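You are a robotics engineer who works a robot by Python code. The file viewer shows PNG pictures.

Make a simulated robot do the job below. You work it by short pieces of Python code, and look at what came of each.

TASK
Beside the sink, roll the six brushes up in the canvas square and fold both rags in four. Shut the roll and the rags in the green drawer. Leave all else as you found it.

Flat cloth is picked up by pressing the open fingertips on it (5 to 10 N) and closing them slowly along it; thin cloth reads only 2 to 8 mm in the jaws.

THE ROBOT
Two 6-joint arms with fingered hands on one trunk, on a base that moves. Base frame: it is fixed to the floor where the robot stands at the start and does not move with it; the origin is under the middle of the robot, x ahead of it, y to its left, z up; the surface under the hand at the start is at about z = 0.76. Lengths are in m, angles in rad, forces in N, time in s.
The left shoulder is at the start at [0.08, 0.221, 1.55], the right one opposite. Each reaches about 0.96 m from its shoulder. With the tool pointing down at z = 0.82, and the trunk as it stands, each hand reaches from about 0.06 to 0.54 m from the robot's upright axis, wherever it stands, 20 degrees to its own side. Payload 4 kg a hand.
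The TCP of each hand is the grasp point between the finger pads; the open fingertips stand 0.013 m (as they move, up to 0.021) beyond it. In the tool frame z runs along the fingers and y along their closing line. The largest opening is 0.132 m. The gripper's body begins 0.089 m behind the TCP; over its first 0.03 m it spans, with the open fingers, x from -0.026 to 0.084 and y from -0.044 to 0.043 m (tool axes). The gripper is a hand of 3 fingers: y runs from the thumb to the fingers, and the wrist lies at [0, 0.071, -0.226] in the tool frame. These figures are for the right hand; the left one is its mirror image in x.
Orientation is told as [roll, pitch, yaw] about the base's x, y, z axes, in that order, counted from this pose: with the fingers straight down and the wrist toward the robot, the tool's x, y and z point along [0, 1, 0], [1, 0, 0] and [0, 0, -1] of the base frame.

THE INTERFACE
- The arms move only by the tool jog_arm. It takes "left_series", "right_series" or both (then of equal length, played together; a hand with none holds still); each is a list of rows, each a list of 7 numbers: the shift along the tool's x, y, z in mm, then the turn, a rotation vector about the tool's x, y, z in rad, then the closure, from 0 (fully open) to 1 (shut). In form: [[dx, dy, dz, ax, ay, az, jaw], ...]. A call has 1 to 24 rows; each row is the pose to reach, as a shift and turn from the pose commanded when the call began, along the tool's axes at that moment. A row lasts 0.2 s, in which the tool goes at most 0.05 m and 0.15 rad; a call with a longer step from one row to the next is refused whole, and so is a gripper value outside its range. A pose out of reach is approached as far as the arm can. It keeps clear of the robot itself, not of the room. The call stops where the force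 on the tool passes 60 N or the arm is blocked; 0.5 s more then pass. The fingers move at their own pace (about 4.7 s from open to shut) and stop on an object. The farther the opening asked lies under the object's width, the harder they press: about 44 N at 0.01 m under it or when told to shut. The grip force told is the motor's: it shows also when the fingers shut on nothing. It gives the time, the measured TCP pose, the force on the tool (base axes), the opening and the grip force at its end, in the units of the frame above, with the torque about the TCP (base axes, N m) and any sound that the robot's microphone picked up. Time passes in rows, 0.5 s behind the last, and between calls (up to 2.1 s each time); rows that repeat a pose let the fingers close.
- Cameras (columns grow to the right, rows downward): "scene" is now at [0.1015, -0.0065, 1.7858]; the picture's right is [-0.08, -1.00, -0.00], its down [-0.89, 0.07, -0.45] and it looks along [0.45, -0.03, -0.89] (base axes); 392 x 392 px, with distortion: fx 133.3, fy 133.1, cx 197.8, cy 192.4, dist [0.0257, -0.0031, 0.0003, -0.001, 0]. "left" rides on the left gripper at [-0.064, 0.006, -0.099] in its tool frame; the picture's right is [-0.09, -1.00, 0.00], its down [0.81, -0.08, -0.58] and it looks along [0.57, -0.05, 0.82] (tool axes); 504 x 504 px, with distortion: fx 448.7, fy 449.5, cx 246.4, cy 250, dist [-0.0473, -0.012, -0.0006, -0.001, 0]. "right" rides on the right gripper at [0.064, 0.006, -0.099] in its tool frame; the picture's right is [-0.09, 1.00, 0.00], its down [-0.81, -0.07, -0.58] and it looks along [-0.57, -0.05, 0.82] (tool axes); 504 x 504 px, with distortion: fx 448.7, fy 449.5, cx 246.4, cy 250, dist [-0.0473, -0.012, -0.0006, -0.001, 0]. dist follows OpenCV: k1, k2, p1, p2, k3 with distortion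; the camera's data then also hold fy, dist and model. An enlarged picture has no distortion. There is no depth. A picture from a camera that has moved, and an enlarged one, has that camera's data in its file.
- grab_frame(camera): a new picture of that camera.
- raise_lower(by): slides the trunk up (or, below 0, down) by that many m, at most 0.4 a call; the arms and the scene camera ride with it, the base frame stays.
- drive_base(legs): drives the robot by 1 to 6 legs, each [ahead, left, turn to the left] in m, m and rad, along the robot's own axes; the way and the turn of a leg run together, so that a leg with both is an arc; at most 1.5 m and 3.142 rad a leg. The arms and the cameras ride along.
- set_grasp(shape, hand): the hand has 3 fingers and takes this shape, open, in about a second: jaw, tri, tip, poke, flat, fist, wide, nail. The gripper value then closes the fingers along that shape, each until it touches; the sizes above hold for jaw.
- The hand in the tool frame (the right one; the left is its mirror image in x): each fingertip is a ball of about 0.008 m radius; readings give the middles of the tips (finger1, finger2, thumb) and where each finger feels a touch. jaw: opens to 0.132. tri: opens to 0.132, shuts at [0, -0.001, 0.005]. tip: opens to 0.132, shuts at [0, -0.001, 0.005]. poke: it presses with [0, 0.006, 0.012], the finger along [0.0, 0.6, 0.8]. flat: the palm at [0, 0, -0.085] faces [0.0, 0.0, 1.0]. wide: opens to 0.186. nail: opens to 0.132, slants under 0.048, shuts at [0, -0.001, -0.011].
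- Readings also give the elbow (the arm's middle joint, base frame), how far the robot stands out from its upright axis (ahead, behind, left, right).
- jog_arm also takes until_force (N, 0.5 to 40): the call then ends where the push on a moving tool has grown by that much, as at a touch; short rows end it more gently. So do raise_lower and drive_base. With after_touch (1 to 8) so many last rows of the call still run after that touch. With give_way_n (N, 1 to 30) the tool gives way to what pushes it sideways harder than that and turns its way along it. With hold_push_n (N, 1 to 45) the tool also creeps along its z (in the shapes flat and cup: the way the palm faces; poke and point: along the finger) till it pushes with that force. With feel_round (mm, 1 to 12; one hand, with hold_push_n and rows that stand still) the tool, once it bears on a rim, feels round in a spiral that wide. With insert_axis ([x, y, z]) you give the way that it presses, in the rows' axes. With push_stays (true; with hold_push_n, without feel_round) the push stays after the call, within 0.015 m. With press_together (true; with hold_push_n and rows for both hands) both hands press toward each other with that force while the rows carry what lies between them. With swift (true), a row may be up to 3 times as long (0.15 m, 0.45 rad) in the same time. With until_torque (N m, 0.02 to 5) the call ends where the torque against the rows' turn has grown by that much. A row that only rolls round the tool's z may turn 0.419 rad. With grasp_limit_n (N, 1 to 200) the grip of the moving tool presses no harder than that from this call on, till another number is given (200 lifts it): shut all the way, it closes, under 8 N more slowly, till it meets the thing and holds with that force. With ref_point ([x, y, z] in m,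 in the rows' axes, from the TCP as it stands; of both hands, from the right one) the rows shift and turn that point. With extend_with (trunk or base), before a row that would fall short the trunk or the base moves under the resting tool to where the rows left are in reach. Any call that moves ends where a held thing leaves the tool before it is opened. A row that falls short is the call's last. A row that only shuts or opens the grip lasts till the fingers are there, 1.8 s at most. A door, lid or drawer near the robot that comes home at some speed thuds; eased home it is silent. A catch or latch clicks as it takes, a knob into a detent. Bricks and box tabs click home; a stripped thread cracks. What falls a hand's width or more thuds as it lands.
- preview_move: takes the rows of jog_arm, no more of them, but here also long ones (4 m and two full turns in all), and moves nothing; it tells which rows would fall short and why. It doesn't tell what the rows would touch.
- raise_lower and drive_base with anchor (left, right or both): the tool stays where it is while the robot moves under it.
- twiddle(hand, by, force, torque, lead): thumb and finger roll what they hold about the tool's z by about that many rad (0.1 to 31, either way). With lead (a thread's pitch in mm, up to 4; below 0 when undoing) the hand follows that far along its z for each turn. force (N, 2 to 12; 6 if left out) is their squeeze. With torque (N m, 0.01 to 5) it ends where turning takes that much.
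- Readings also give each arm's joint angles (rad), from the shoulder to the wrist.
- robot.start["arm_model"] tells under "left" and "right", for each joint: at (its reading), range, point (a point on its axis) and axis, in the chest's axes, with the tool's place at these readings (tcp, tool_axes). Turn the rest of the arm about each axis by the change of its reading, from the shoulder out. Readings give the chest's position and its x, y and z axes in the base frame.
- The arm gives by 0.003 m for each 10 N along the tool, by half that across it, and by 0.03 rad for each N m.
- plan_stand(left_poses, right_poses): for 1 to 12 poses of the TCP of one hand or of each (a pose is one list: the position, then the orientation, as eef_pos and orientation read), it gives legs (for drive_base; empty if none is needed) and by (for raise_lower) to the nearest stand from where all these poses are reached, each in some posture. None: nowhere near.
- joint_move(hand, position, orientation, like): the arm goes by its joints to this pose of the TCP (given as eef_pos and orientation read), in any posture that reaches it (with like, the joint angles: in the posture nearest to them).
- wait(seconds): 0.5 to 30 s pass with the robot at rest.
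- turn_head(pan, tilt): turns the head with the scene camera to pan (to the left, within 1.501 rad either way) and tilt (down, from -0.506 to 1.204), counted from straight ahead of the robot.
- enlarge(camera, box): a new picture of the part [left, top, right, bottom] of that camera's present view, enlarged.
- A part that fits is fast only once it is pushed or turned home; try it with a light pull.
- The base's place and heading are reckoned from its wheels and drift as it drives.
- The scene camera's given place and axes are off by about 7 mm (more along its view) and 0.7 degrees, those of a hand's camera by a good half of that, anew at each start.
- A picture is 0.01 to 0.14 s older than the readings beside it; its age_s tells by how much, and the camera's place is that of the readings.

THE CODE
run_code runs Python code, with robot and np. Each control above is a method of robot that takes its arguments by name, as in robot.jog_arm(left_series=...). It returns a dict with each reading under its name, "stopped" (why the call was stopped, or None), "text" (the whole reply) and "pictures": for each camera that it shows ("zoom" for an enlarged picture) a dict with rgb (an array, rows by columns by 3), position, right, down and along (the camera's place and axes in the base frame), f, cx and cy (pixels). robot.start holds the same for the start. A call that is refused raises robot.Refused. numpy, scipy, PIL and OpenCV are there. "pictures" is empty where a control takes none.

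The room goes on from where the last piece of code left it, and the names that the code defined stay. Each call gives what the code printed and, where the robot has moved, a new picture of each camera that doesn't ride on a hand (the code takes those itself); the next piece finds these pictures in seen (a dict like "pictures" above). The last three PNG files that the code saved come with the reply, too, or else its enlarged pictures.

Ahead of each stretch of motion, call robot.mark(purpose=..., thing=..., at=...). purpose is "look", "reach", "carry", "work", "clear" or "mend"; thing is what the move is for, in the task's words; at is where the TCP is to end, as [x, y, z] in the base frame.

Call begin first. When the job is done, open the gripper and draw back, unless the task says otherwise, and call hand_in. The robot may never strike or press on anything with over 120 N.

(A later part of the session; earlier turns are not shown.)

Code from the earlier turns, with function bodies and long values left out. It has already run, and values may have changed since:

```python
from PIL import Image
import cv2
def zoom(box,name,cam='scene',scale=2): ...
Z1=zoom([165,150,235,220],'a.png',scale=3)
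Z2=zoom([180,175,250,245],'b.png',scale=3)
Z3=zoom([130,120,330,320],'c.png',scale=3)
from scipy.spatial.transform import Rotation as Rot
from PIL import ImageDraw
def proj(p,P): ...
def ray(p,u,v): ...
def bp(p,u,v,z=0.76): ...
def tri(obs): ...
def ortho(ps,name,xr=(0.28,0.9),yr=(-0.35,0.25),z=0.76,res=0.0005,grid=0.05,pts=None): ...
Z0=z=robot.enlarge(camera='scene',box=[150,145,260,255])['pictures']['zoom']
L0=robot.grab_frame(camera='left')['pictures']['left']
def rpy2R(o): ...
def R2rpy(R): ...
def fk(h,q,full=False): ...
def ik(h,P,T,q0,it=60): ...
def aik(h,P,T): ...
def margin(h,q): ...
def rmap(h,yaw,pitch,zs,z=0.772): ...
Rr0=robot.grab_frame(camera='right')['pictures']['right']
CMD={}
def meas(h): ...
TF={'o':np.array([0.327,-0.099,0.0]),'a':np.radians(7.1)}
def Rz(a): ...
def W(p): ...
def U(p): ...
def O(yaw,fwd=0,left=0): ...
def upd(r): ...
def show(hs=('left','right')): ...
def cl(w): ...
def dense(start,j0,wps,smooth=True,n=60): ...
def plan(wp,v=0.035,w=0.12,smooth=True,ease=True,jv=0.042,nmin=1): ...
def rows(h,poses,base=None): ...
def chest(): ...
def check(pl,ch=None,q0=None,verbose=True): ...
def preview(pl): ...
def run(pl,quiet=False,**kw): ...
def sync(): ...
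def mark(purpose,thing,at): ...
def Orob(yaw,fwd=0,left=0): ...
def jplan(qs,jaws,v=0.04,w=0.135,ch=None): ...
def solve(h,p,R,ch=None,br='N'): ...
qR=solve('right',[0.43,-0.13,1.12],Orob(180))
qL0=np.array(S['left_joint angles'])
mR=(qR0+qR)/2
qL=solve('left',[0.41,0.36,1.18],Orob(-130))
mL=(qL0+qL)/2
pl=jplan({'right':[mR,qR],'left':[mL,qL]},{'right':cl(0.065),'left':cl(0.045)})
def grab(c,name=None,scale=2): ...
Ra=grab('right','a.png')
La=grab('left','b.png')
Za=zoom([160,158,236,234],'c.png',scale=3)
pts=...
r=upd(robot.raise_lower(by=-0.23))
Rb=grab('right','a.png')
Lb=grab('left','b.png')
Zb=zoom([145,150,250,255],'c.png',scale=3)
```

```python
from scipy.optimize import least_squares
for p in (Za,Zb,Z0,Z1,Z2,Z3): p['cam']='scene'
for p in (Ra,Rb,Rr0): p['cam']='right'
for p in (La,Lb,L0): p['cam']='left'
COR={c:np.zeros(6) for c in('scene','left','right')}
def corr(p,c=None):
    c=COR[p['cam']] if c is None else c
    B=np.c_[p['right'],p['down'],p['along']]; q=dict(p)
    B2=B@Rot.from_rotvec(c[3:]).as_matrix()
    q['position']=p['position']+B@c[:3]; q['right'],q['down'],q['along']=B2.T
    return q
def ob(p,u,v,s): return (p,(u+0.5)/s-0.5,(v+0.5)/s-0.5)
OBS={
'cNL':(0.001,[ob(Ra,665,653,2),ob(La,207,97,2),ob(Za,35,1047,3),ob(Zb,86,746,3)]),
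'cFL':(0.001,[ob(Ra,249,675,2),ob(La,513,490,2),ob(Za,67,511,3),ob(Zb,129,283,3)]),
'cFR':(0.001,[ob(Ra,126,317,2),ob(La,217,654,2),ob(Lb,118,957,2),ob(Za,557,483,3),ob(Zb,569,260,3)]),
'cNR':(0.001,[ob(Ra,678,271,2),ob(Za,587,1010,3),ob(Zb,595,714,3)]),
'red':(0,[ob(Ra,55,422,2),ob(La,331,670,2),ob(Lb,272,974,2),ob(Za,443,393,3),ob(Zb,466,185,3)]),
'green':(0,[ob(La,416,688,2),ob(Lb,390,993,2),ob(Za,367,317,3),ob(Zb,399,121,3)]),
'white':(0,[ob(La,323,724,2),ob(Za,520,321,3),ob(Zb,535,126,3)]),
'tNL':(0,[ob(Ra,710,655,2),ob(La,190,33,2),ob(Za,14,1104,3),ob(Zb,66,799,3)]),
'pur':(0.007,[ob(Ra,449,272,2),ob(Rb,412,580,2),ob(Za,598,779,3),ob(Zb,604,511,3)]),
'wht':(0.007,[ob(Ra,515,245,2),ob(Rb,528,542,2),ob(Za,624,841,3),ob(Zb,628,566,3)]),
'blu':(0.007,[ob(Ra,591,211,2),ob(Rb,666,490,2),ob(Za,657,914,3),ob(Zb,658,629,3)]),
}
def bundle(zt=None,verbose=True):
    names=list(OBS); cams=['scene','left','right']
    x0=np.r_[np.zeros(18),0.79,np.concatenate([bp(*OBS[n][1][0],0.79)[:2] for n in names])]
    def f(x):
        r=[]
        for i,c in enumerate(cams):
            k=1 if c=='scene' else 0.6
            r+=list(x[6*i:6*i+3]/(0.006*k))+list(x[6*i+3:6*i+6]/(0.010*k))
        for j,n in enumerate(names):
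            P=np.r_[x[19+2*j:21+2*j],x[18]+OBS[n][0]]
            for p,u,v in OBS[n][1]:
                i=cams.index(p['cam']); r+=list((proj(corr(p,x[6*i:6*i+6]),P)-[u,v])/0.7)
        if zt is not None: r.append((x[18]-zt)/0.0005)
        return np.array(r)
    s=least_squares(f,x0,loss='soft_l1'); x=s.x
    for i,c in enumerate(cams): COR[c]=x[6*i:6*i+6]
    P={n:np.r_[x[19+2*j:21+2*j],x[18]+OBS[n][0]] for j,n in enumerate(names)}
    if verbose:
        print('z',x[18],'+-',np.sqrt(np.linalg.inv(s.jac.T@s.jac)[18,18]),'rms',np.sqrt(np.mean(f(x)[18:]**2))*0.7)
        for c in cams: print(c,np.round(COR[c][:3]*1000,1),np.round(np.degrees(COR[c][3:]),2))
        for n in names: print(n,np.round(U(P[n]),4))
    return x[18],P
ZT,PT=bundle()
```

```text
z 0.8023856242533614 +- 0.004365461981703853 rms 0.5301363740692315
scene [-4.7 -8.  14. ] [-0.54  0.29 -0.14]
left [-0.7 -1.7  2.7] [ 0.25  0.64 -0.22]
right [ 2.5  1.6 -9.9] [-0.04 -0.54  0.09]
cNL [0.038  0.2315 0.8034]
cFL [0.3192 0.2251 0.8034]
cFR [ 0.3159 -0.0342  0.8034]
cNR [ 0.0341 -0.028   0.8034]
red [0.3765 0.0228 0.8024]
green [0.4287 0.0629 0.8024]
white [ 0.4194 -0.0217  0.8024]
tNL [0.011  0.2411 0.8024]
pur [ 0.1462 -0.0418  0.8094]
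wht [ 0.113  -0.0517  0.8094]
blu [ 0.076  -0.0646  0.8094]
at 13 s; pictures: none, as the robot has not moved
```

```python
def ortho(ps,name,ur=(-0.05,0.65),vr=(-0.32,0.28),z=None,res=0.0006,grid=0.05,pts=None):
    z=ZT if z is None else z
    if isinstance(ps,dict): ps=[ps]
    us=np.arange(ur[1],ur[0],-res); vs=np.arange(vr[1],vr[0],-res)
    X,Y=np.meshgrid(us,vs,indexing='ij'); P=np.stack([X,Y,np.full_like(X,z)],-1)@Rz(TF['a']).T+TF['o']
    out=np.zeros(X.shape+(3,),np.uint8)
    for p in ps:
        p=corr(p); uv=proj(p,P).astype(np.float32)
        im=cv2.remap(p['rgb'],uv[...,0],uv[...,1],cv2.INTER_CUBIC); h,w=p['rgb'].shape[:2]
        d=(P-p['position']); zz=d@p['along']; rr=np.hypot(d@p['right'],d@p['down'])/np.maximum(zz,1e-6)
        m=(uv[...,0]>=2)&(uv[...,0]<=w-3)&(uv[...,1]>=2)&(uv[...,1]<=h-3)&(zz>0)&(rr<(2.5 if p['cam']=='scene' else 1.0))
        out[m]=im[m]
    im=Image.fromarray(out); d=ImageDraw.Draw(im,'RGBA')
    if grid:
        for x in np.arange(np.ceil(ur[0]/grid)*grid,ur[1],grid):
            r=(ur[1]-x)/res; d.line([(0,r),(im.width,r)],fill=(0,0,0,50)); d.text((2,r-11),'%.2f'%x,fill=(255,0,0,255))
        for y in np.arange(np.ceil(vr[0]/grid)*grid,vr[1],grid):
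            c=(vr[1]-y)/res; d.line([(c,0),(c,im.height)],fill=(0,0,0,50)); d.text((c+2,2),'%.2f'%y,fill=(255,0,0,255))
    if pts is not None:
        for q in pts:
            c=(vr[1]-q[1])/res; r=(ur[1]-q[0])/res; d.ellipse([c-4,r-4,c+4,r+4],outline=(255,0,255,255),width=2)
    if name: im.save(name)
    return out
def grab(c,name=None,scale=2):
    p=robot.grab_frame(camera=c)['pictures'][c]; p['cam']=c
    if name: Image.fromarray(p['rgb']).resize((p['rgb'].shape[1]*scale,p['rgb'].shape[0]*scale),Image.LANCZOS).save(name)
    return p
def zoom(box,name=None,cam='scene',scale=2):
    z=robot.enlarge(camera=cam,box=[int(round(b)) for b in box])['pictures']['zoom']; z['cam']=cam
    if name: Image.fromarray(z['rgb']).resize((z['rgb'].shape[1]*scale,z['rgb'].shape[0]*scale),Image.LANCZOS).save(name)
    return z
def at(p,u,v,s=1,dz=0.0): return U(bp(corr(p),(u+0.5)/s-0.5,(v+0.5)/s-0.5,ZT+dz))
def top(name='a.png',ur=(-0.05,0.65),vr=(-0.32,0.28),res=0.0006,dz=0.0,pts=None,grid=0.05):
    sc=grab('scene'); c=proj(corr(sc),np.array([W([u,v,ZT]) for u in ur for v in vr])); lo=c.min(0)-2; hi=c.max(0)+2
    n=np.ceil((hi-lo)/58).astype(int); zs=[]
    for i in range(n[0]):
        for j in range(n[1]):
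            m=lo+(hi-lo)*(np.array([i,j])+0.5)/n; zs.append(zoom([m[0]-33,m[1]-33,m[0]+33,m[1]+33]))
    ortho(zs,name,ur,vr,ZT+dz,res,grid,pts); return zs
ortho([Z0:=dict(Za)],'a.png',z=ZT+0.007)
ortho([Rb],'b.png',ur=(0.0,0.3),vr=(-0.2,0.1),z=ZT+0.007,res=0.0003,grid=0.02)
zoom([200,60,380,240],'c.png',cam='right',scale=2);
for nm,(u,v) in {'tNL':(14,1104),'tNmid':(1080,1022),'tFL':(55,85),'tFR':(920,30)}.items(): print(nm,at(Za,u,v,3))
```

```text
tNL [0.01153611 0.24055363 0.80238562]
tNmid [ 0.00965998 -0.25944633  0.80238562]
tFL [0.60477265 0.24114472 0.80238562]
tFR [ 0.60722756 -0.27565997  0.80238562]
at 13 s; pictures: a.png, b.png, c.png
```

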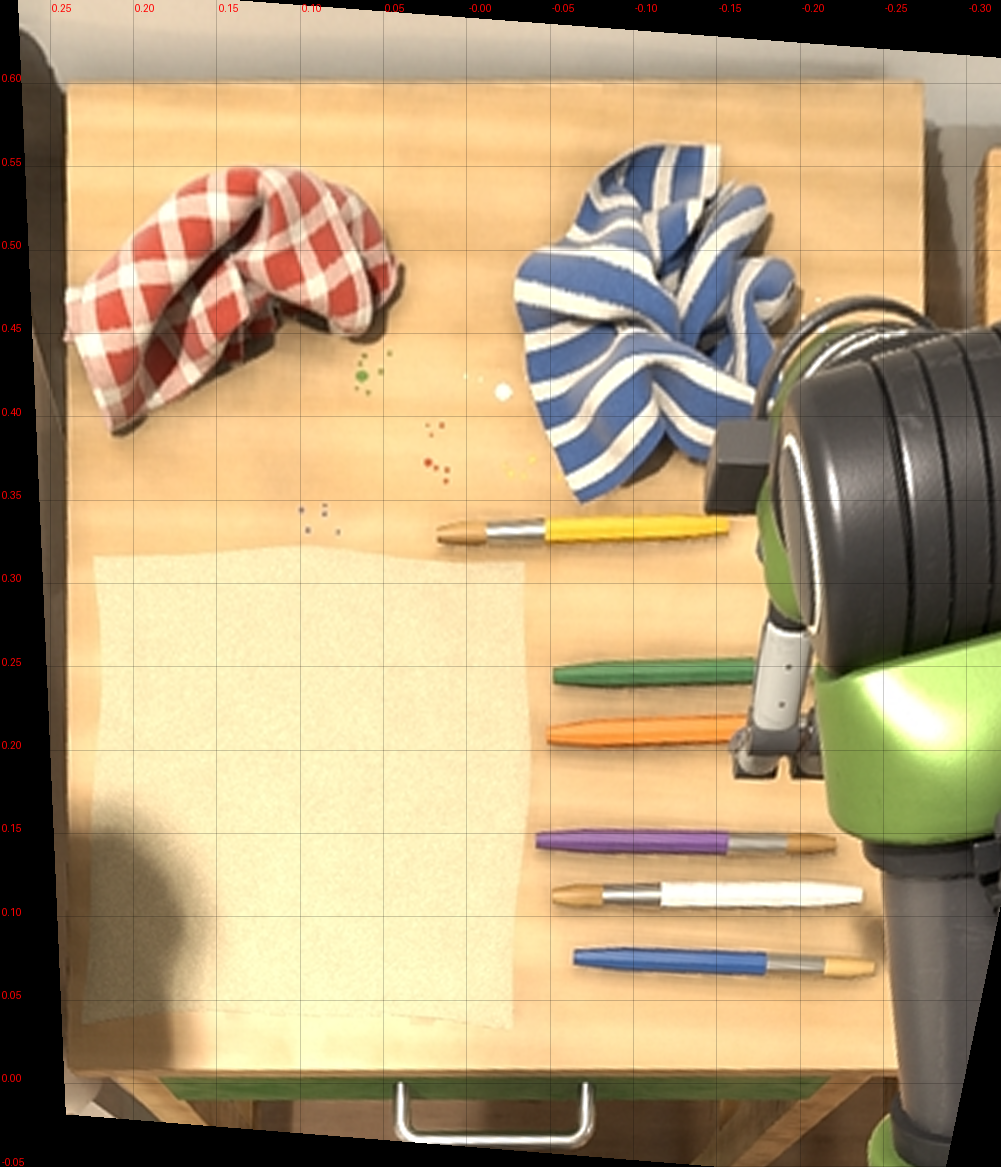

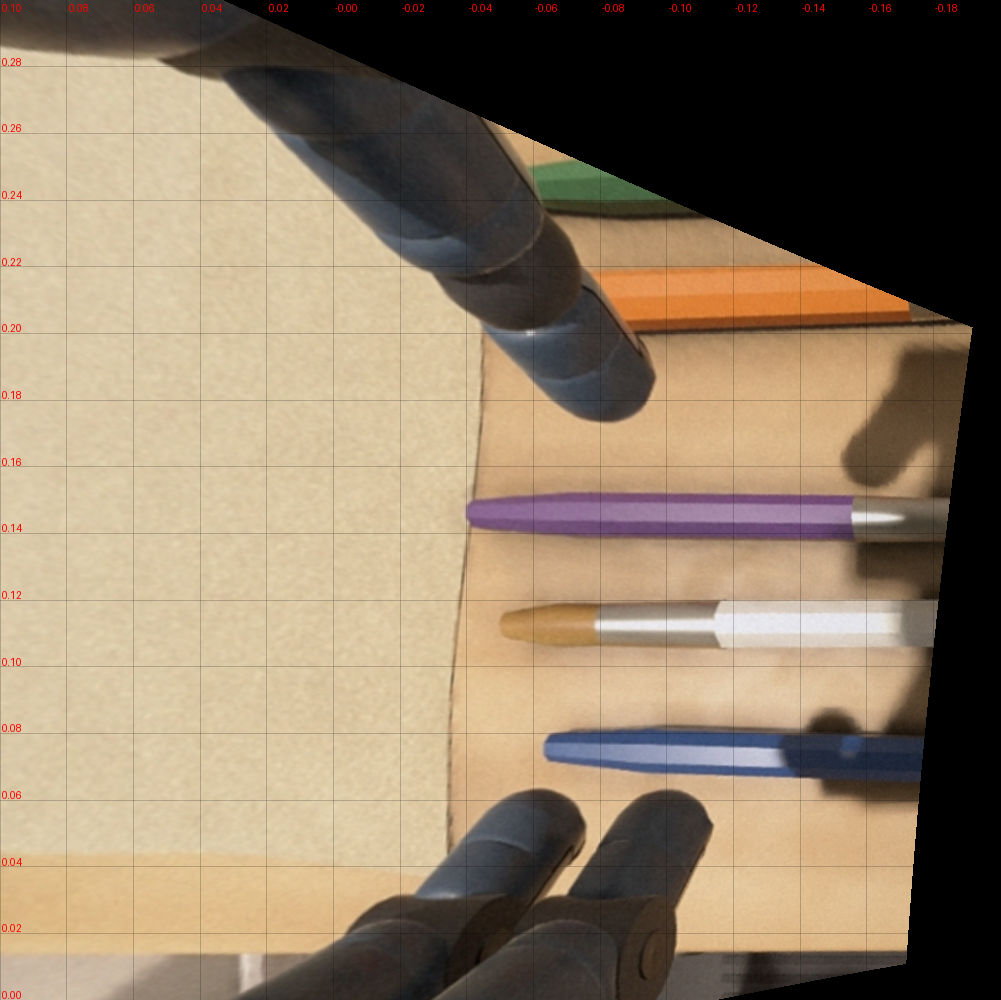

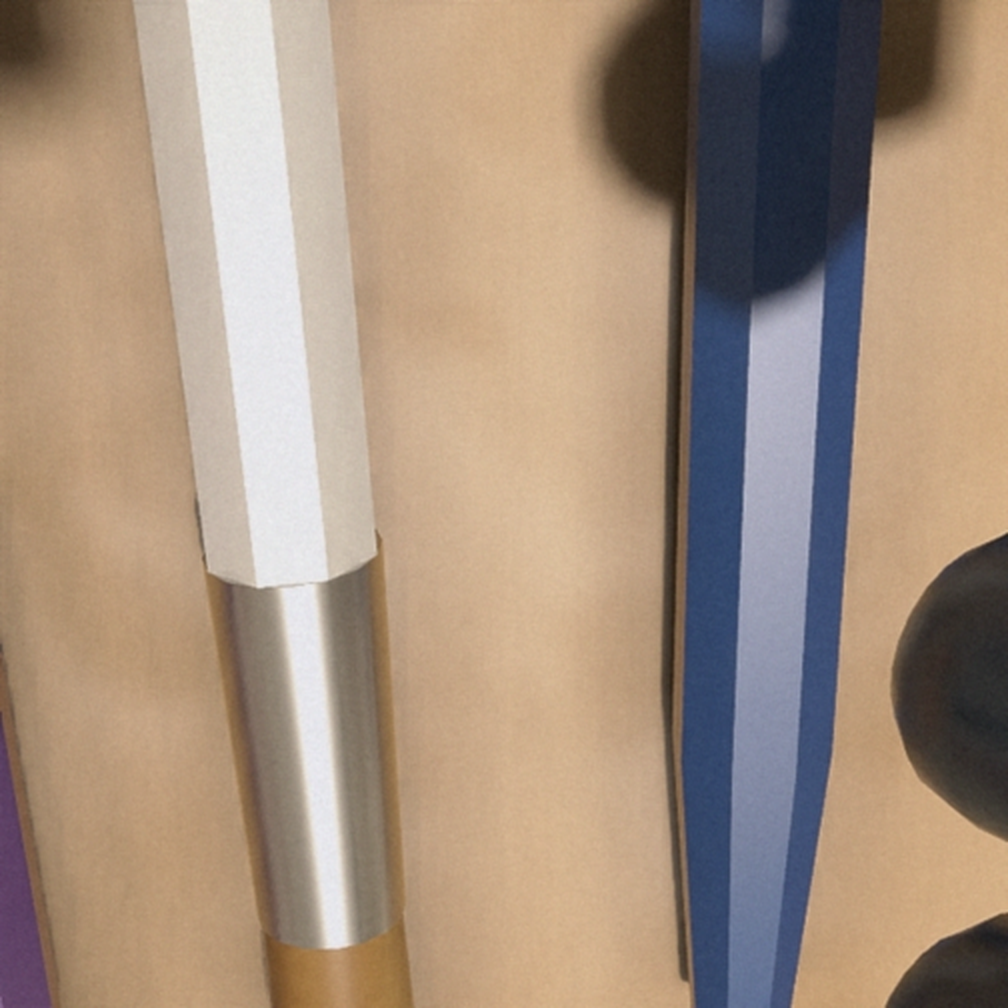

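```python
mark('reach','brushes',W([0.111,-0.143,ZT+0.013]))
pl=plan({'right':[(W([0.111,-0.143,0.85]),O(180),cl(0.094)),(W([0.111,-0.143,0.832]),O(180),cl(0.100))]},v=0.02); check(pl); run(pl)
Rc=grab('right','a.png')
pl=plan({'right':[(W([0.111,-0.143,0.800]),)]},v=0.003,ease=False)
r=run(pl,until_force=3); print(r['text'])
Rd=grab('right','b.png')
```

```text
right 8 rows; maxerr 0.0002 bad [] maxdq 0.04 minmargin 0.10 qend [-0.28 -0.21  0.    2.22 -0.18 -1.34 -2.89] elbow zmin 0.94
right joints allow a turn about the tool's z of: [1.222, 0.0]
right uvz [ 0.1111 -0.1426  0.8312] rpy [   0.     0.2 -179.8] F [-0.2, 0.2, 0.5] w 0.1008 g 0.0 q [-0.286, -0.215, 0.0, 2.227, -0.183, -1.333, -2.882]
t 14.8 stopped None chest [0.0191, -0.1377, 1.3198]
right joints allow a turn about the tool's z of: [1.222, 0.0] | stopped in row 8 (right hand): the force on the tool changed by as much as was asked; the commanded pose now lies on the row's line, as far along as the tool got
right uvz [ 0.1116 -0.1423  0.8144] rpy [ 0.000e+00  1.000e-01 -1.798e+02] F [-0.2, 0.1, 0.1] w 0.1018 g 0.0 q [-0.288, -0.227, 0.0, 2.187, -0.187, -1.283, -2.871]
t 16.9 stopped stopped in row 8 (right hand): the force on the tool changed by as much as was asked; the commanded pose now lies on the row's line, as far along as the tool got chest [0.0192, -0.1378, 1.3197]
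time: 16.9
left_eef_pos: [0.3801, 0.2683, 0.9506]
left_orientation: [0.0, -0.004, -2.152]
left_ft_force: [-0.3, -0.3, 0.7]
left_wrist_torque: [0.02, -0.03, -0.01]
left_width: 0.0448
left_gripper_force: 0.0
left_shape: jaw
left_fingertips: [[-0.0112, 0.0305, 0.0048], [0.0122, 0.0309, 0.0045], [-0.0001, -0.0302, 0.0048]]
left_joint angles: [0.297, 0.007, 0.0, 2.416, -0.365, -1.794, -2.765]
left_elbow: [0.107, 0.107, 0.945]
right_eef_pos: [0.4553, -0.2264, 0.8144]
right_orientation: [0.0, 0.002, -3.014]
right_ft_force: [-0.2, 0.1, 0.1]
right_wrist_torque: [-0.05, -0.02, -0.01]
right_width: 0.1018
right_gripper_force: 0.0
right_shape: jaw
right_fingertips: [[0.0121, 0.0581, 0.0071], [-0.0118, 0.0576, 0.0068], [-0.0006, -0.0588, 0.0037]]
right_joint angles: [-0.288, -0.227, 0.0, 2.187, -0.187, -1.283, -2.871]
right_elbow: [0.079, -0.367, 0.946]
right joints allow a turn about the tool's z of: [1.222, 0.0]
trunk travel left (down, up): [-0.572, 0.268]
robot x, y, heading: [0.0159, -0.1353, 0.116]
stands out: [0.5, 0.29, 0.42, 0.31]
chest position: [0.0192, -0.1378, 1.3197]
chest axes: [[0.9929, 0.1189, -0.0015], [-0.1189, 0.9929, -0.0002], [0.0014, 0.0004, 1.0]]
head pan, tilt: [-0.077, 1.096]
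stopped in row 8 (right hand): the force on the tool changed by as much as was asked; the commanded pose now lies on the row's line, as far along as the tool got
at 17 s; pictures: scene, a.png, b.png
```

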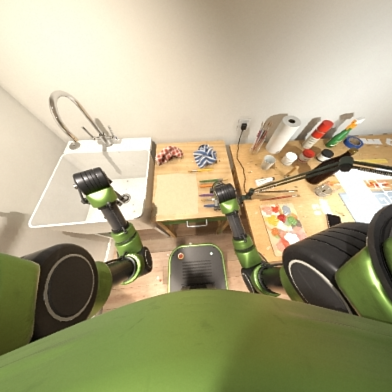

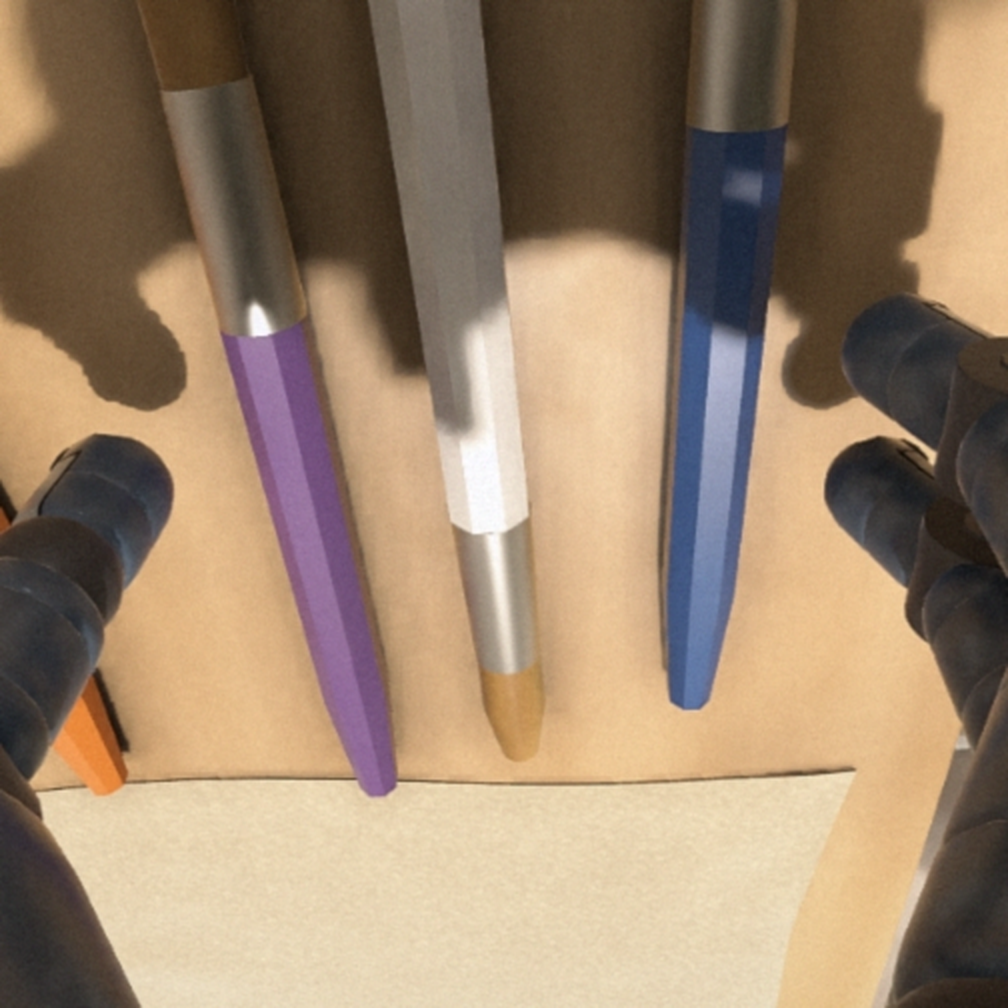

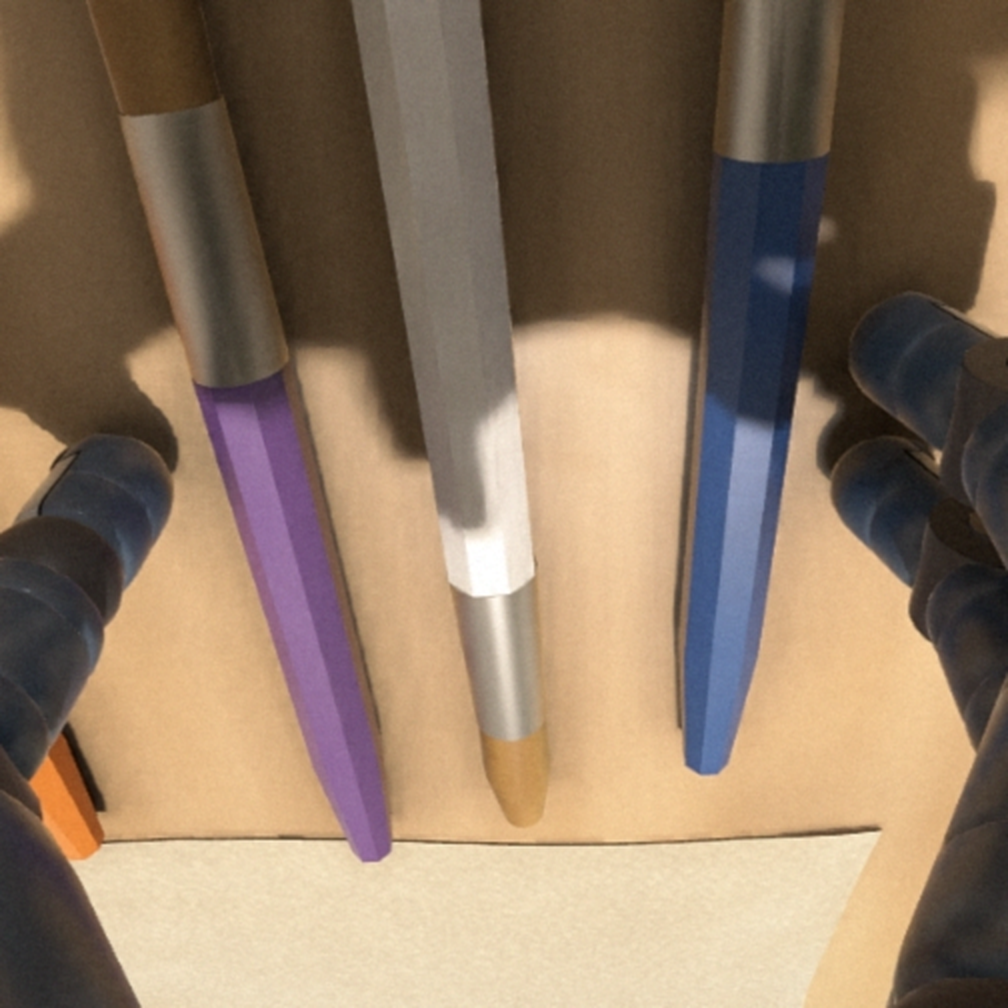

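```python
ZT,PT=bundle(0.7995,verbose=False); print(ZT,{c:np.round(COR[c],4) for c in COR})
def grip(hs,js,**kw):
    """rows that only move the fingers; js list of closures"""
    if isinstance(hs,str): hs=[hs]
    return run({h:[(CMD[h][0],CMD[h][1],j) for j in js] for h in hs},**kw)
r=grip('right',[cl(0.07),cl(0.045),cl(0.03),cl(0.03)],grasp_limit_n=10,hold_push_n=1.5)
print([l for l in r['text'].split('\n') if l.startswith('right_')])
Re=grab('right','a.png')
```

```text
0.7995330888380994 {'scene': array([-0.0053, -0.0068,  0.0169, -0.0096,  0.005 , -0.0027]), 'left': array([-0.0003, -0.0029,  0.0047,  0.0056,  0.0117, -0.0038]), 'right': array([ 0.0024,  0.0007, -0.007 , -0.0005, -0.0093,  0.0013])}
right joints allow a turn about the tool's z of: [1.222, 0.0]
right uvz [ 0.1118 -0.1426  0.8167] rpy [   0.     0.2 -179.9] F [-1.6, -0.2, 3.9] w 0.0371 g 10.3 q [-0.286, -0.225, 0.0, 2.19, -0.185, -1.286, -2.873]
t 23.9 stopped None chest [0.0185, -0.1377, 1.3198]
['right_eef_pos: [0.4556, -0.2267, 0.8167]', 'right_orientation: [0.0, 0.004, -3.016]', 'right_ft_force: [-1.6, -0.2, 3.9]', 'right_mean force: [-0.56, -0.19, 1.62]', 'right_wrist_torque: [-0.05, -0.12, -0.03]', 'right_width: 0.0371', 'right_gripper_force: 10.3', 'right_shape: jaw', 'right_fingertips: [[0.0109, 0.0267, 0.0043], [-0.0111, 0.0261, 0.0038], [-0.0002, -0.0235, 0.0025]]', 'right_touch: [[0.0114, 0.021, 0.0051], [-0.0111, 0.0203, 0.0048], [-0.0003, -0.0173, 0.0067]]', 'right_joint angles: [-0.286, -0.225, 0.0, 2.19, -0.185, -1.286, -2.873]', 'right_elbow: [0.08, -0.366, 0.946]']
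at 24 s; pictures: scene, a.png
```

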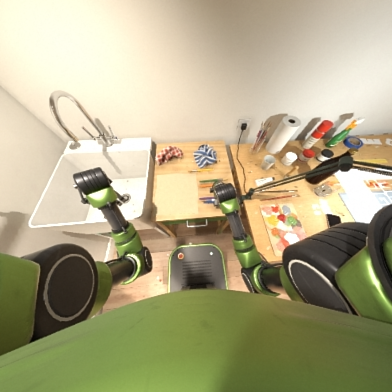

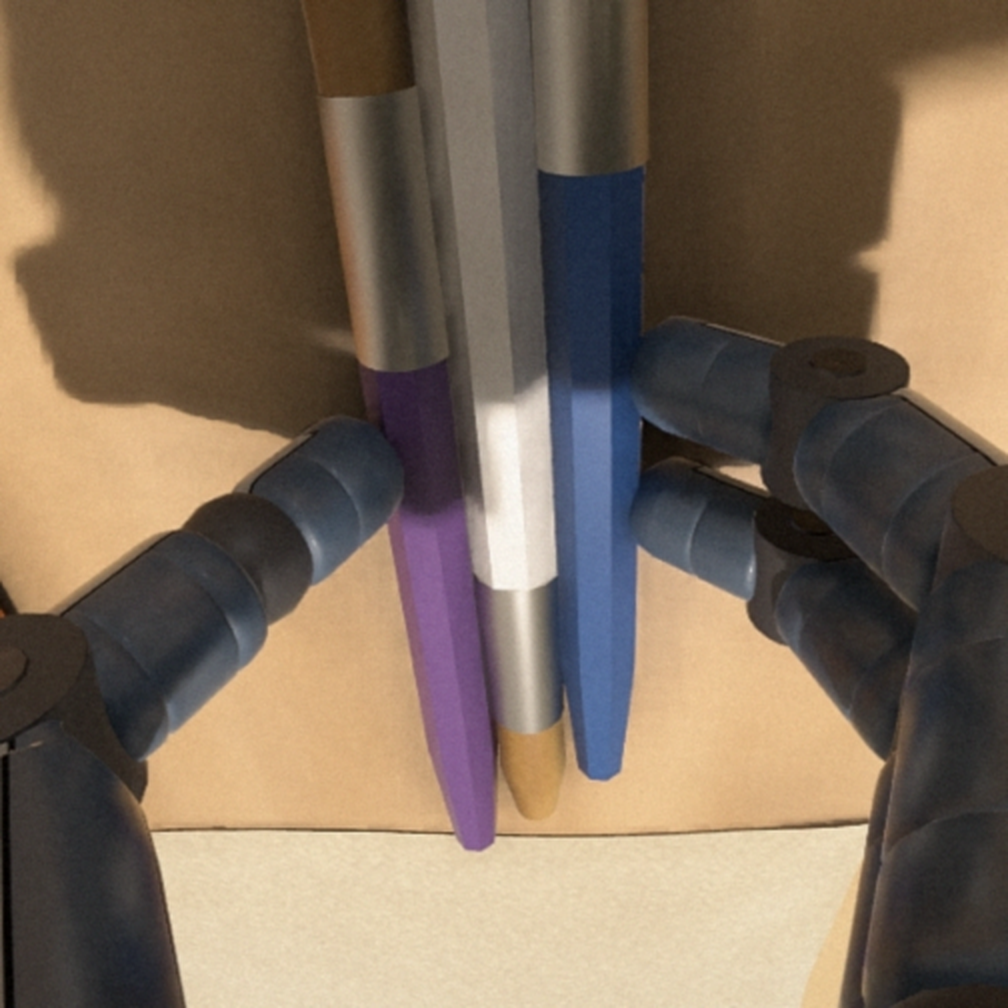

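```python
UP=0.225
mark('carry','brushes',W([UP,0.098,ZT+0.016]))
r=run(plan({'right':[(W([0.112,-0.1425,0.833]),)]},v=0.006))
print([l for l in r['text'].split('\n') if l.startswith('right_f') or l.startswith('right_t')])
Rf=grab('right','a.png')
```

```text
right joints allow a turn about the tool's z of: [1.222, 0.0]
right uvz [ 0.1114 -0.1424  0.8318] rpy [   0.     0.2 -179.8] F [-0.1, 0.0, 0.0] w 0.0294 g 0.1 q [-0.288, -0.213, 0.0, 2.227, -0.183, -1.335, -2.882]
t 25.6 stopped None chest [0.019, -0.1377, 1.3198]
['right_ft_force: [-0.1, 0.0, 0.0]', 'right_fingertips: [[0.0119, 0.0232, 0.0055], [-0.0121, 0.0233, 0.0046], [0.0001, -0.0236, 0.0041]]']
at 26 s; pictures: scene, a.png
```

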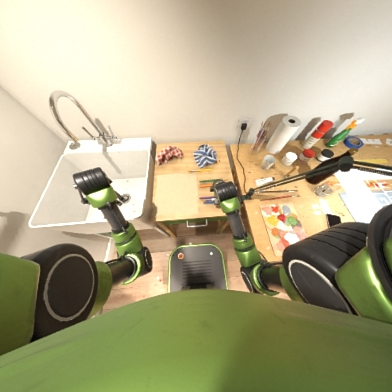

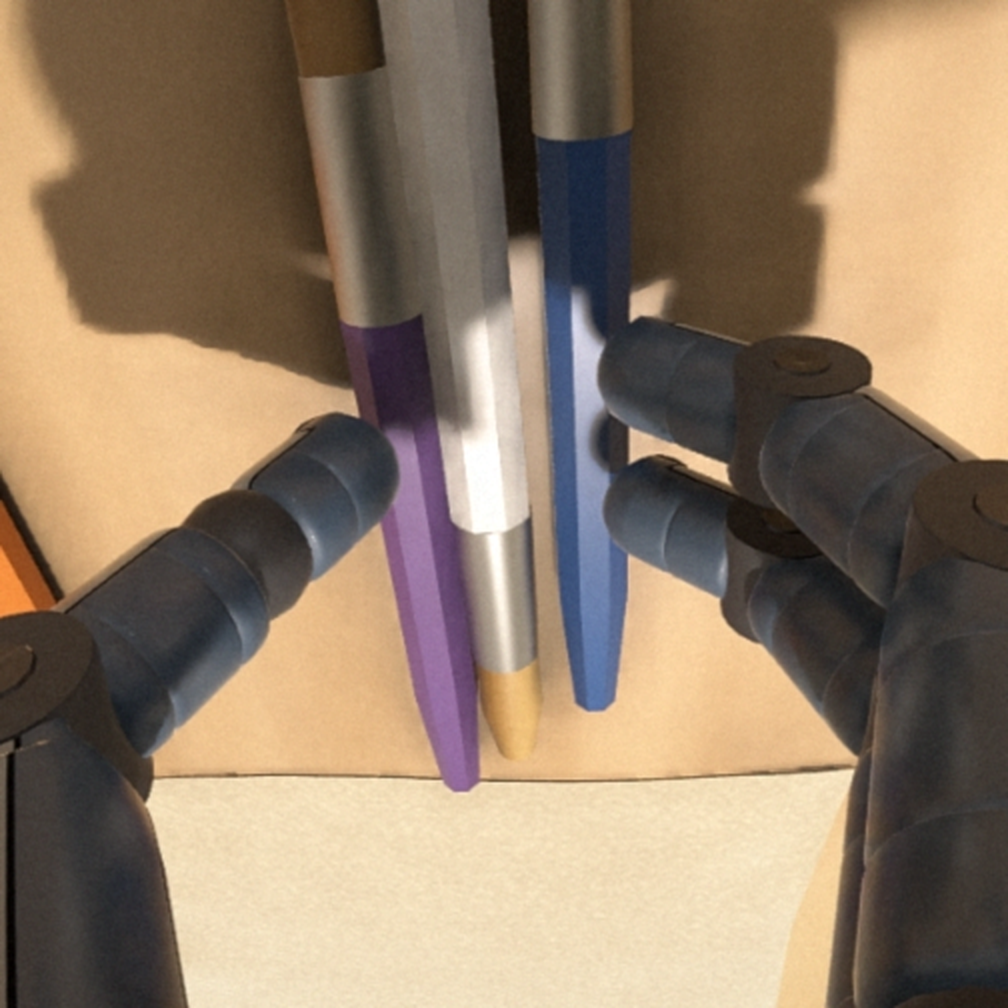

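```python
def tipinfo(r,h):
    p,R=meas(h)
    print(h,'tips z-ZT',[round(float((p+R@np.array(t))[2]-ZT),4) for t in r[h+'_fingertips']],'tool',r[h+'_fingertips'],'touch',r.get(h+'_touch'),'meanF',r.get(h+'_mean force'))
print(at(Rf,385,470,2,0.007),at(Rf,630,470,2,0.007))
mark('mend','brushes',W([0.111,-0.143,ZT+0.012]))
run(plan({'right':[(W([0.111,-0.1425,0.829]),O(180),cl(0.058))]},v=0.006),quiet=True)
r=run(plan({'right':[(W([0.111,-0.1425,0.803]),)]},v=0.003,ease=False),until_force=5); tipinfo(r,'right')
r=grip('right',[cl(0.044),cl(0.033),cl(0.033)],grasp_limit_n=8,hold_push_n=6); tipinfo(r,'right')
Re=grab('right','a.png')
```

```text
[ 0.13038508 -0.12640355  0.80653309] [ 0.08804682 -0.12253596  0.80653309]
right joints allow a turn about the tool's z of: [1.222, 0.0]
right joints allow a turn about the tool's z of: [1.222, 0.0] | stopped in row 7 (right hand): the force on the tool changed by as much as was asked; the commanded pose now lies on the row's line, as far along as the tool got
right uvz [ 0.1107 -0.1426  0.8147] rpy [ 0.000e+00  1.000e-01 -1.798e+02] F [-0.4, 0.4, -0.1] w 0.0579 g 0.1 q [-0.288, -0.23, 0.0, 2.19, -0.187, -1.283, -2.871]
t 30.2 stopped stopped in row 7 (right hand): the force on the tool changed by as much as was asked; the commanded pose now lies on the row's line, as far along as the tool got chest [0.0194, -0.1377, 1.3197]
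right tips z-ZT [0.0104, 0.0103, 0.0111] tool [[0.012, 0.0369, 0.0047], [-0.0115, 0.0372, 0.0048], [-0.0005, -0.0377, 0.0041]] touch None meanF None
right joints allow a turn about the tool's z of: [1.222, 0.0] | stopped in row 3 (right hand): the held thing left the tool; the commanded pose is now the measured one
right uvz [ 0.1108 -0.1422  0.8138] rpy [   0.    -0.2 -179.9] F [-1.4, 0.3, 2.1] w 0.0381 g 7.7 q [-0.288, -0.225, 0.0, 2.183, -0.185, -1.288, -2.871]
t 32.0 stopped stopped in row 3 (right hand): the held thing left the tool; the commanded pose is now the measured one chest [0.0189, -0.1377, 1.3197]
right tips z-ZT [0.0092, 0.0093, 0.0111] tool [[0.0126, 0.0268, 0.0052], [-0.012, 0.0272, 0.0051], [-0.0003, -0.0259, 0.0031]] touch [[0.0124, 0.0218, 0.0067], [-0.011, 0.021, 0.0046], [0.0, -0.0197, 0.005]] meanF [-1.65, -0.01, 6.25]
at 32 s; pictures: scene, a.png
```

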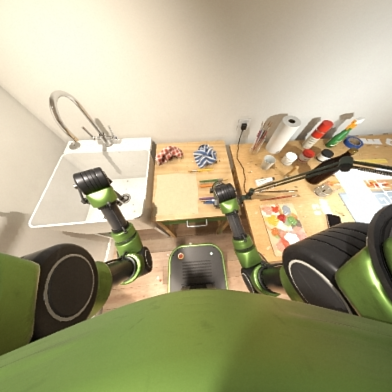

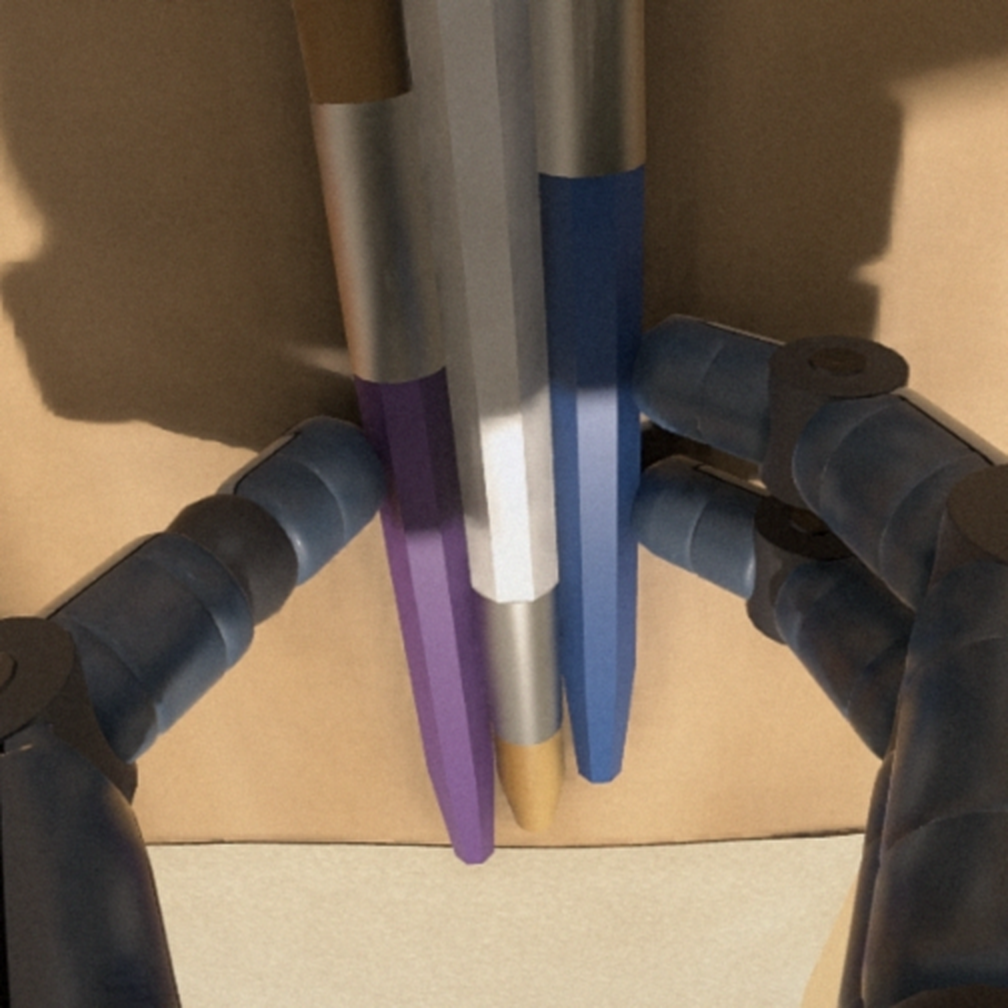

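```python
ZT,PT=bundle(0.802,verbose=False)
mark('carry','brushes',W([UP,0.098,ZT+0.016]))
r=run(plan({'right':[(W([0.111,-0.1425,0.830]),)]},v=0.005)); tipinfo(r,'right')
Rf=grab('right','a.png')
```

```text
!! off right 0.0076 0.002
right joints allow a turn about the tool's z of: [1.222, 0.0] | stopped in row 3 (right hand): the held thing left the tool; the commanded pose is now the measured one
right uvz [ 0.1099 -0.1429  0.8225] rpy [   0.     0.  -179.9] F [-0.8, -0.3, 1.5] w 0.0326 g 0.0 q [-0.286, -0.223, 0.0, 2.208, -0.183, -1.309, -2.878]
t 33.0 stopped stopped in row 3 (right hand): the held thing left the tool; the commanded pose is now the measured one chest [0.0187, -0.1376, 1.3198]
right tips z-ZT [0.0167, 0.0163, 0.0181] tool [[0.0111, 0.0219, 0.0038], [-0.012, 0.0224, 0.0042], [-0.0002, -0.021, 0.0024]] touch [[0.0123, 0.0153, 0.0069], [-0.0106, 0.016, 0.0073], [-0.0001, -0.0176, 0.0093]] meanF None
at 33 s; pictures: scene, a.png
```

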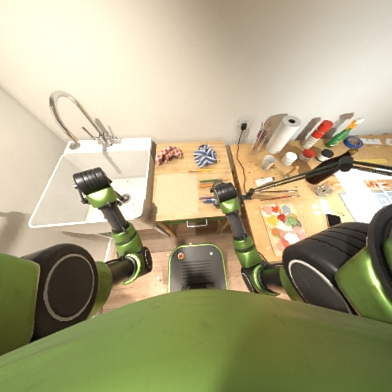

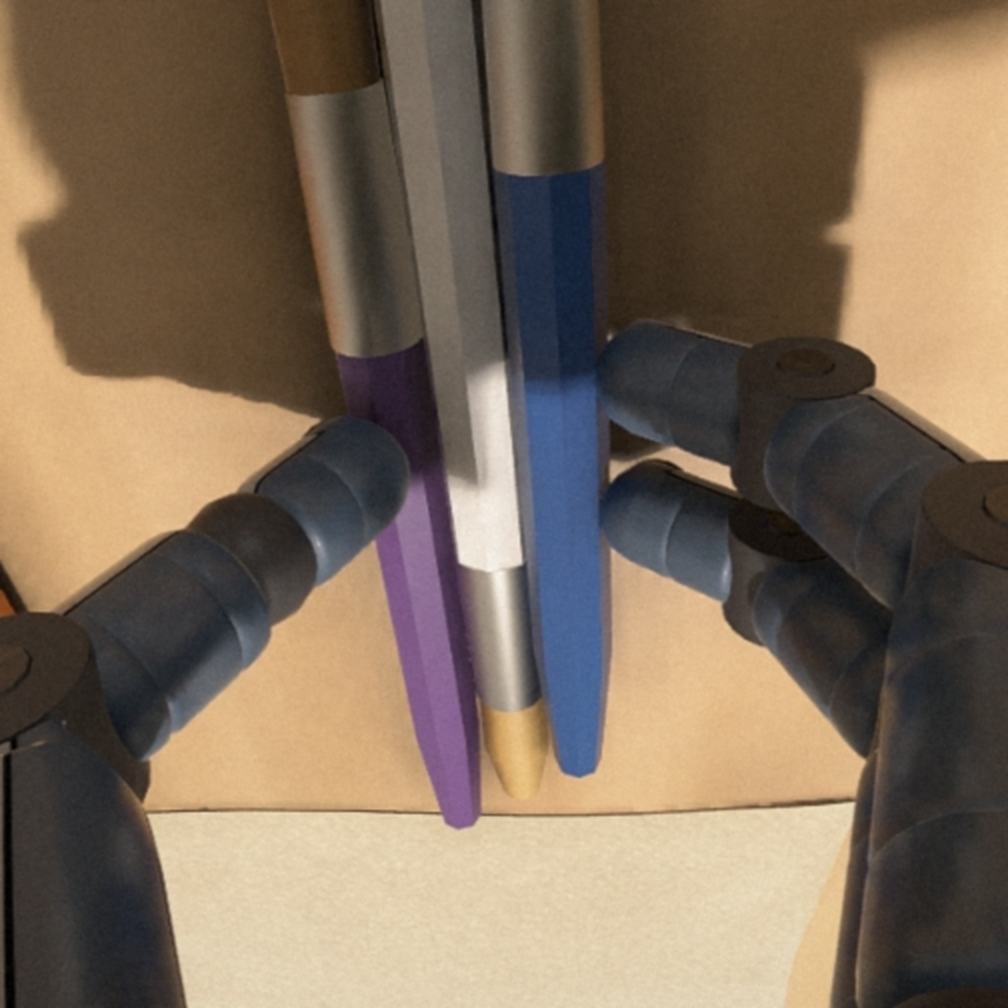

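```python
mark('mend','brushes',W([0.111,-0.143,0.831]))
r=run(plan({'right':[(W([0.110,-0.1428,0.825]),None,cl(0.040)),(W([0.110,-0.1428,0.835]),None,cl(0.036)),(W([0.110,-0.1428,0.836]),None,cl(0.018))]},v=0.006)); tipinfo(r,'right')
Rf=grab('right','a.png')
ortho([Rf],'b.png',ur=(0.03,0.2),vr=(-0.22,-0.02),z=ZT+0.007,res=0.0002,grid=0.01,pts=[U(meas('right')[0])]);
```

```text
right joints allow a turn about the tool's z of: [1.222, 0.0]
right uvz [ 0.1101 -0.143   0.8358] rpy [ 0.000e+00 -1.000e-01 -1.798e+02] F [-0.6, 0.1, -0.3] w 0.0182 g 0.1 q [-0.286, -0.209, 0.0, 2.238, -0.182, -1.353, -2.887]
t 36.9 stopped None chest [0.0191, -0.1377, 1.3198]
right tips z-ZT [0.0282, 0.0289, 0.0312] tool [[0.0118, 0.0158, 0.0056], [-0.0121, 0.0171, 0.0049], [-0.0004, -0.0164, 0.0026]] touch None meanF None
at 37 s; pictures: scene, a.png, b.png
```

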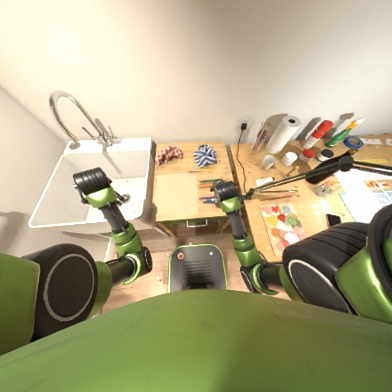

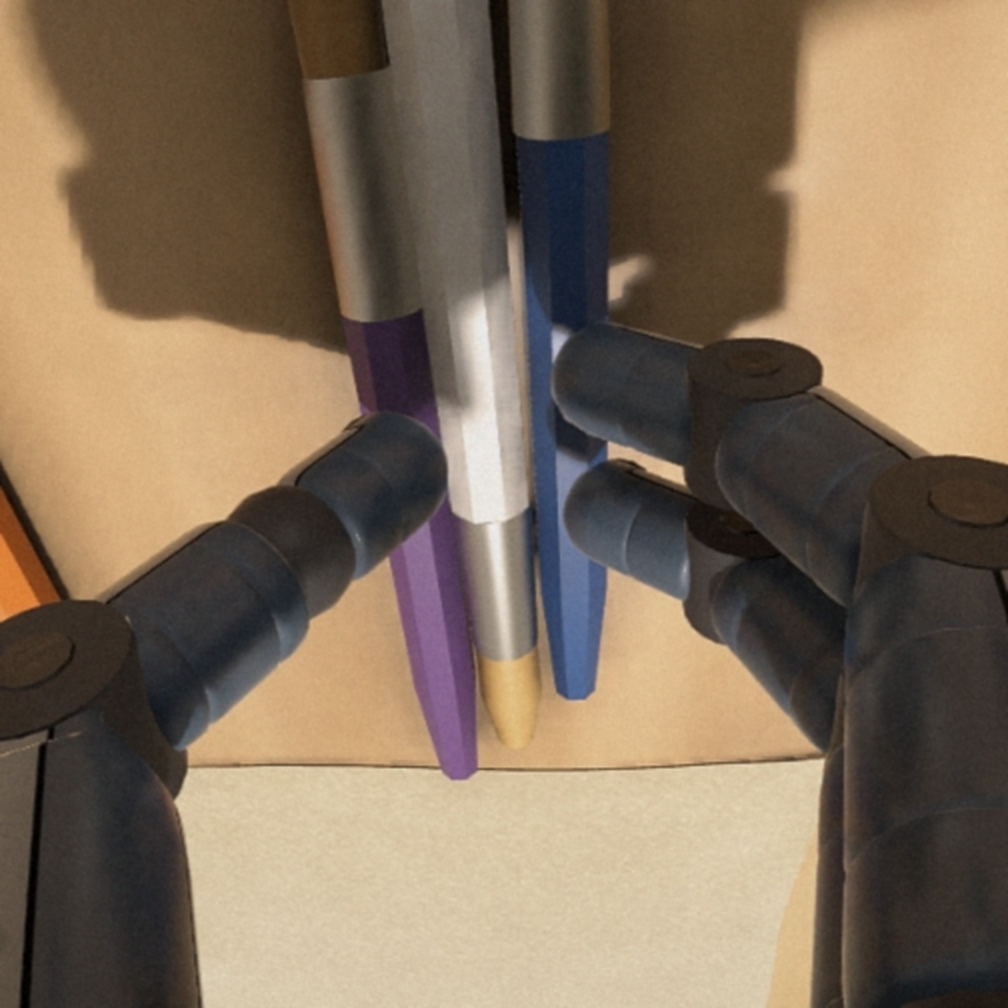

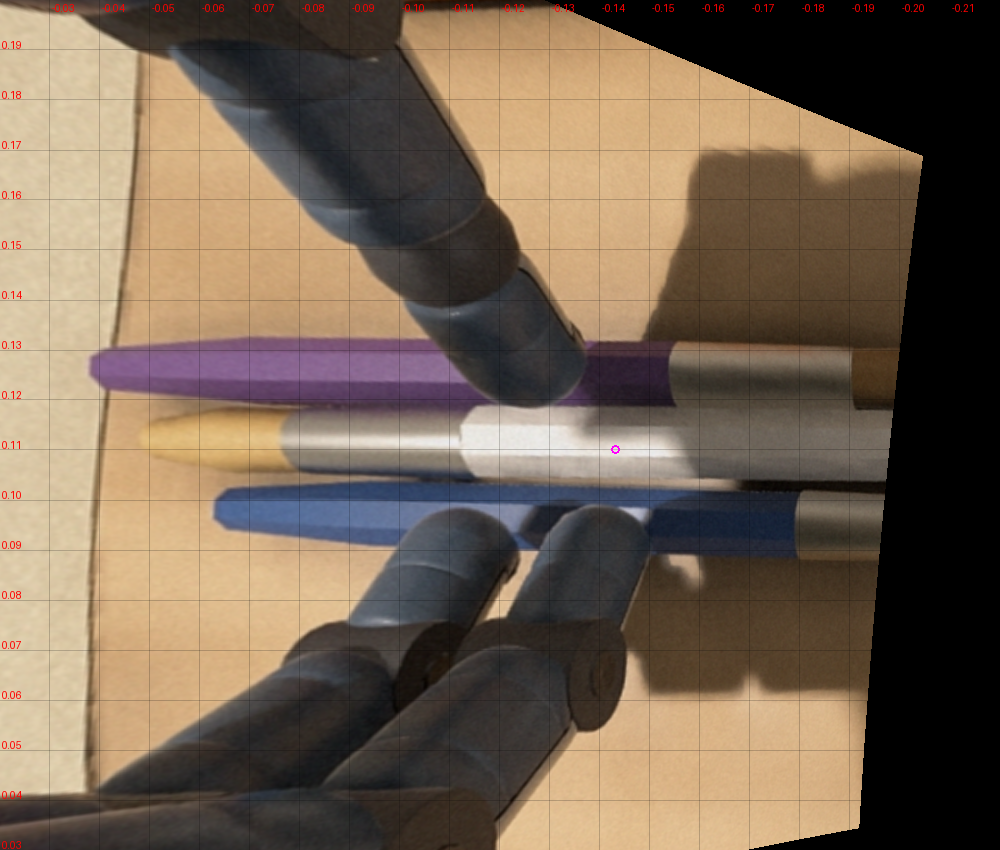

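```python
p,R=meas('right'); print([np.round(proj(corr(Rf),p+R@np.array(t))*2,0) for t in r['right_fingertips']])
run(plan({'right':[(W([0.111,-0.142,0.833]),O(180,-2),cl(0.012))]},v=0.006),quiet=True)
r=run(plan({'right':[(W([0.111,-0.142,0.820]),)]},v=0.0025,ease=False),until_force=3); tipinfo(r,'right')
p0,R0c=CMD['right']; n=18
ws=np.linspace(0.012,0.082,n+1)[1:]
dz=lambda w:0.015*(1-np.cos(np.arcsin(min((w-0.012)/2/0.0375,1)*0.95)))*0.7
r=run({'right':[(p0-[0,0,dz(w)],R0c,cl(w)) for w in ws]},hold_push_n=3); tipinfo(r,'right')
Rf=grab('right','a.png')
ortho([Rf],'b.png',ur=(0.03,0.2),vr=(-0.22,-0.02),z=ZT+0.007,res=0.0002,grid=0.01,pts=[U(meas('right')[0])]);
```

```text
[array([586., 355.]), array([601., 498.]), array([369., 460.])]
right joints allow a turn about the tool's z of: [1.222, 0.0]
right joints allow a turn about the tool's z of: [1.222, 0.0] | stopped in row 5 (right hand): the force on the tool changed by as much as was asked; the commanded pose now lies on the row's line, as far along as the tool got
right uvz [ 0.1109 -0.1418  0.828 ] rpy [-1.000e-01 -2.100e+00 -1.798e+02] F [-0.9, 0.1, 1.4] w 0.0122 g 0.0 q [-0.279, -0.192, 0.0, 2.204, -0.168, -1.37, -2.89]
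t 39.4 stopped stopped in row 5 (right hand): the force on the tool changed by as much as was asked; the commanded pose now lies on the row's line, as far along as the tool got chest [0.019, -0.1377, 1.3198]
right tips z-ZT [0.0212, 0.0216, 0.0214] tool [[0.0122, 0.0138, 0.0053], [-0.0126, 0.0139, 0.0049], [-0.0004, -0.0148, 0.0041]] touch [None, None, [0.0012, -0.0156, 0.0151]] meanF None
right joints allow a turn about the tool's z of: [1.222, 0.0]
right uvz [ 0.1107 -0.1417  0.8145] rpy [-1.000e-01 -1.800e+00 -1.798e+02] F [-1.8, -0.4, 3.9] w 0.0829 g 0.0 q [-0.281, -0.206, 0.0, 2.175, -0.171, -1.321, -2.882]
t 44.8 stopped None chest [0.0185, -0.1376, 1.3198]
right tips z-ZT [0.009, 0.0092, 0.0072] tool [[0.0119, 0.0484, 0.005], [-0.0119, 0.0484, 0.0048], [-0.0001, -0.0516, 0.0037]] touch [None, None, [0.0007, -0.058, 0.0126]] meanF None
at 45 s; pictures: scene, a.png, b.png
```

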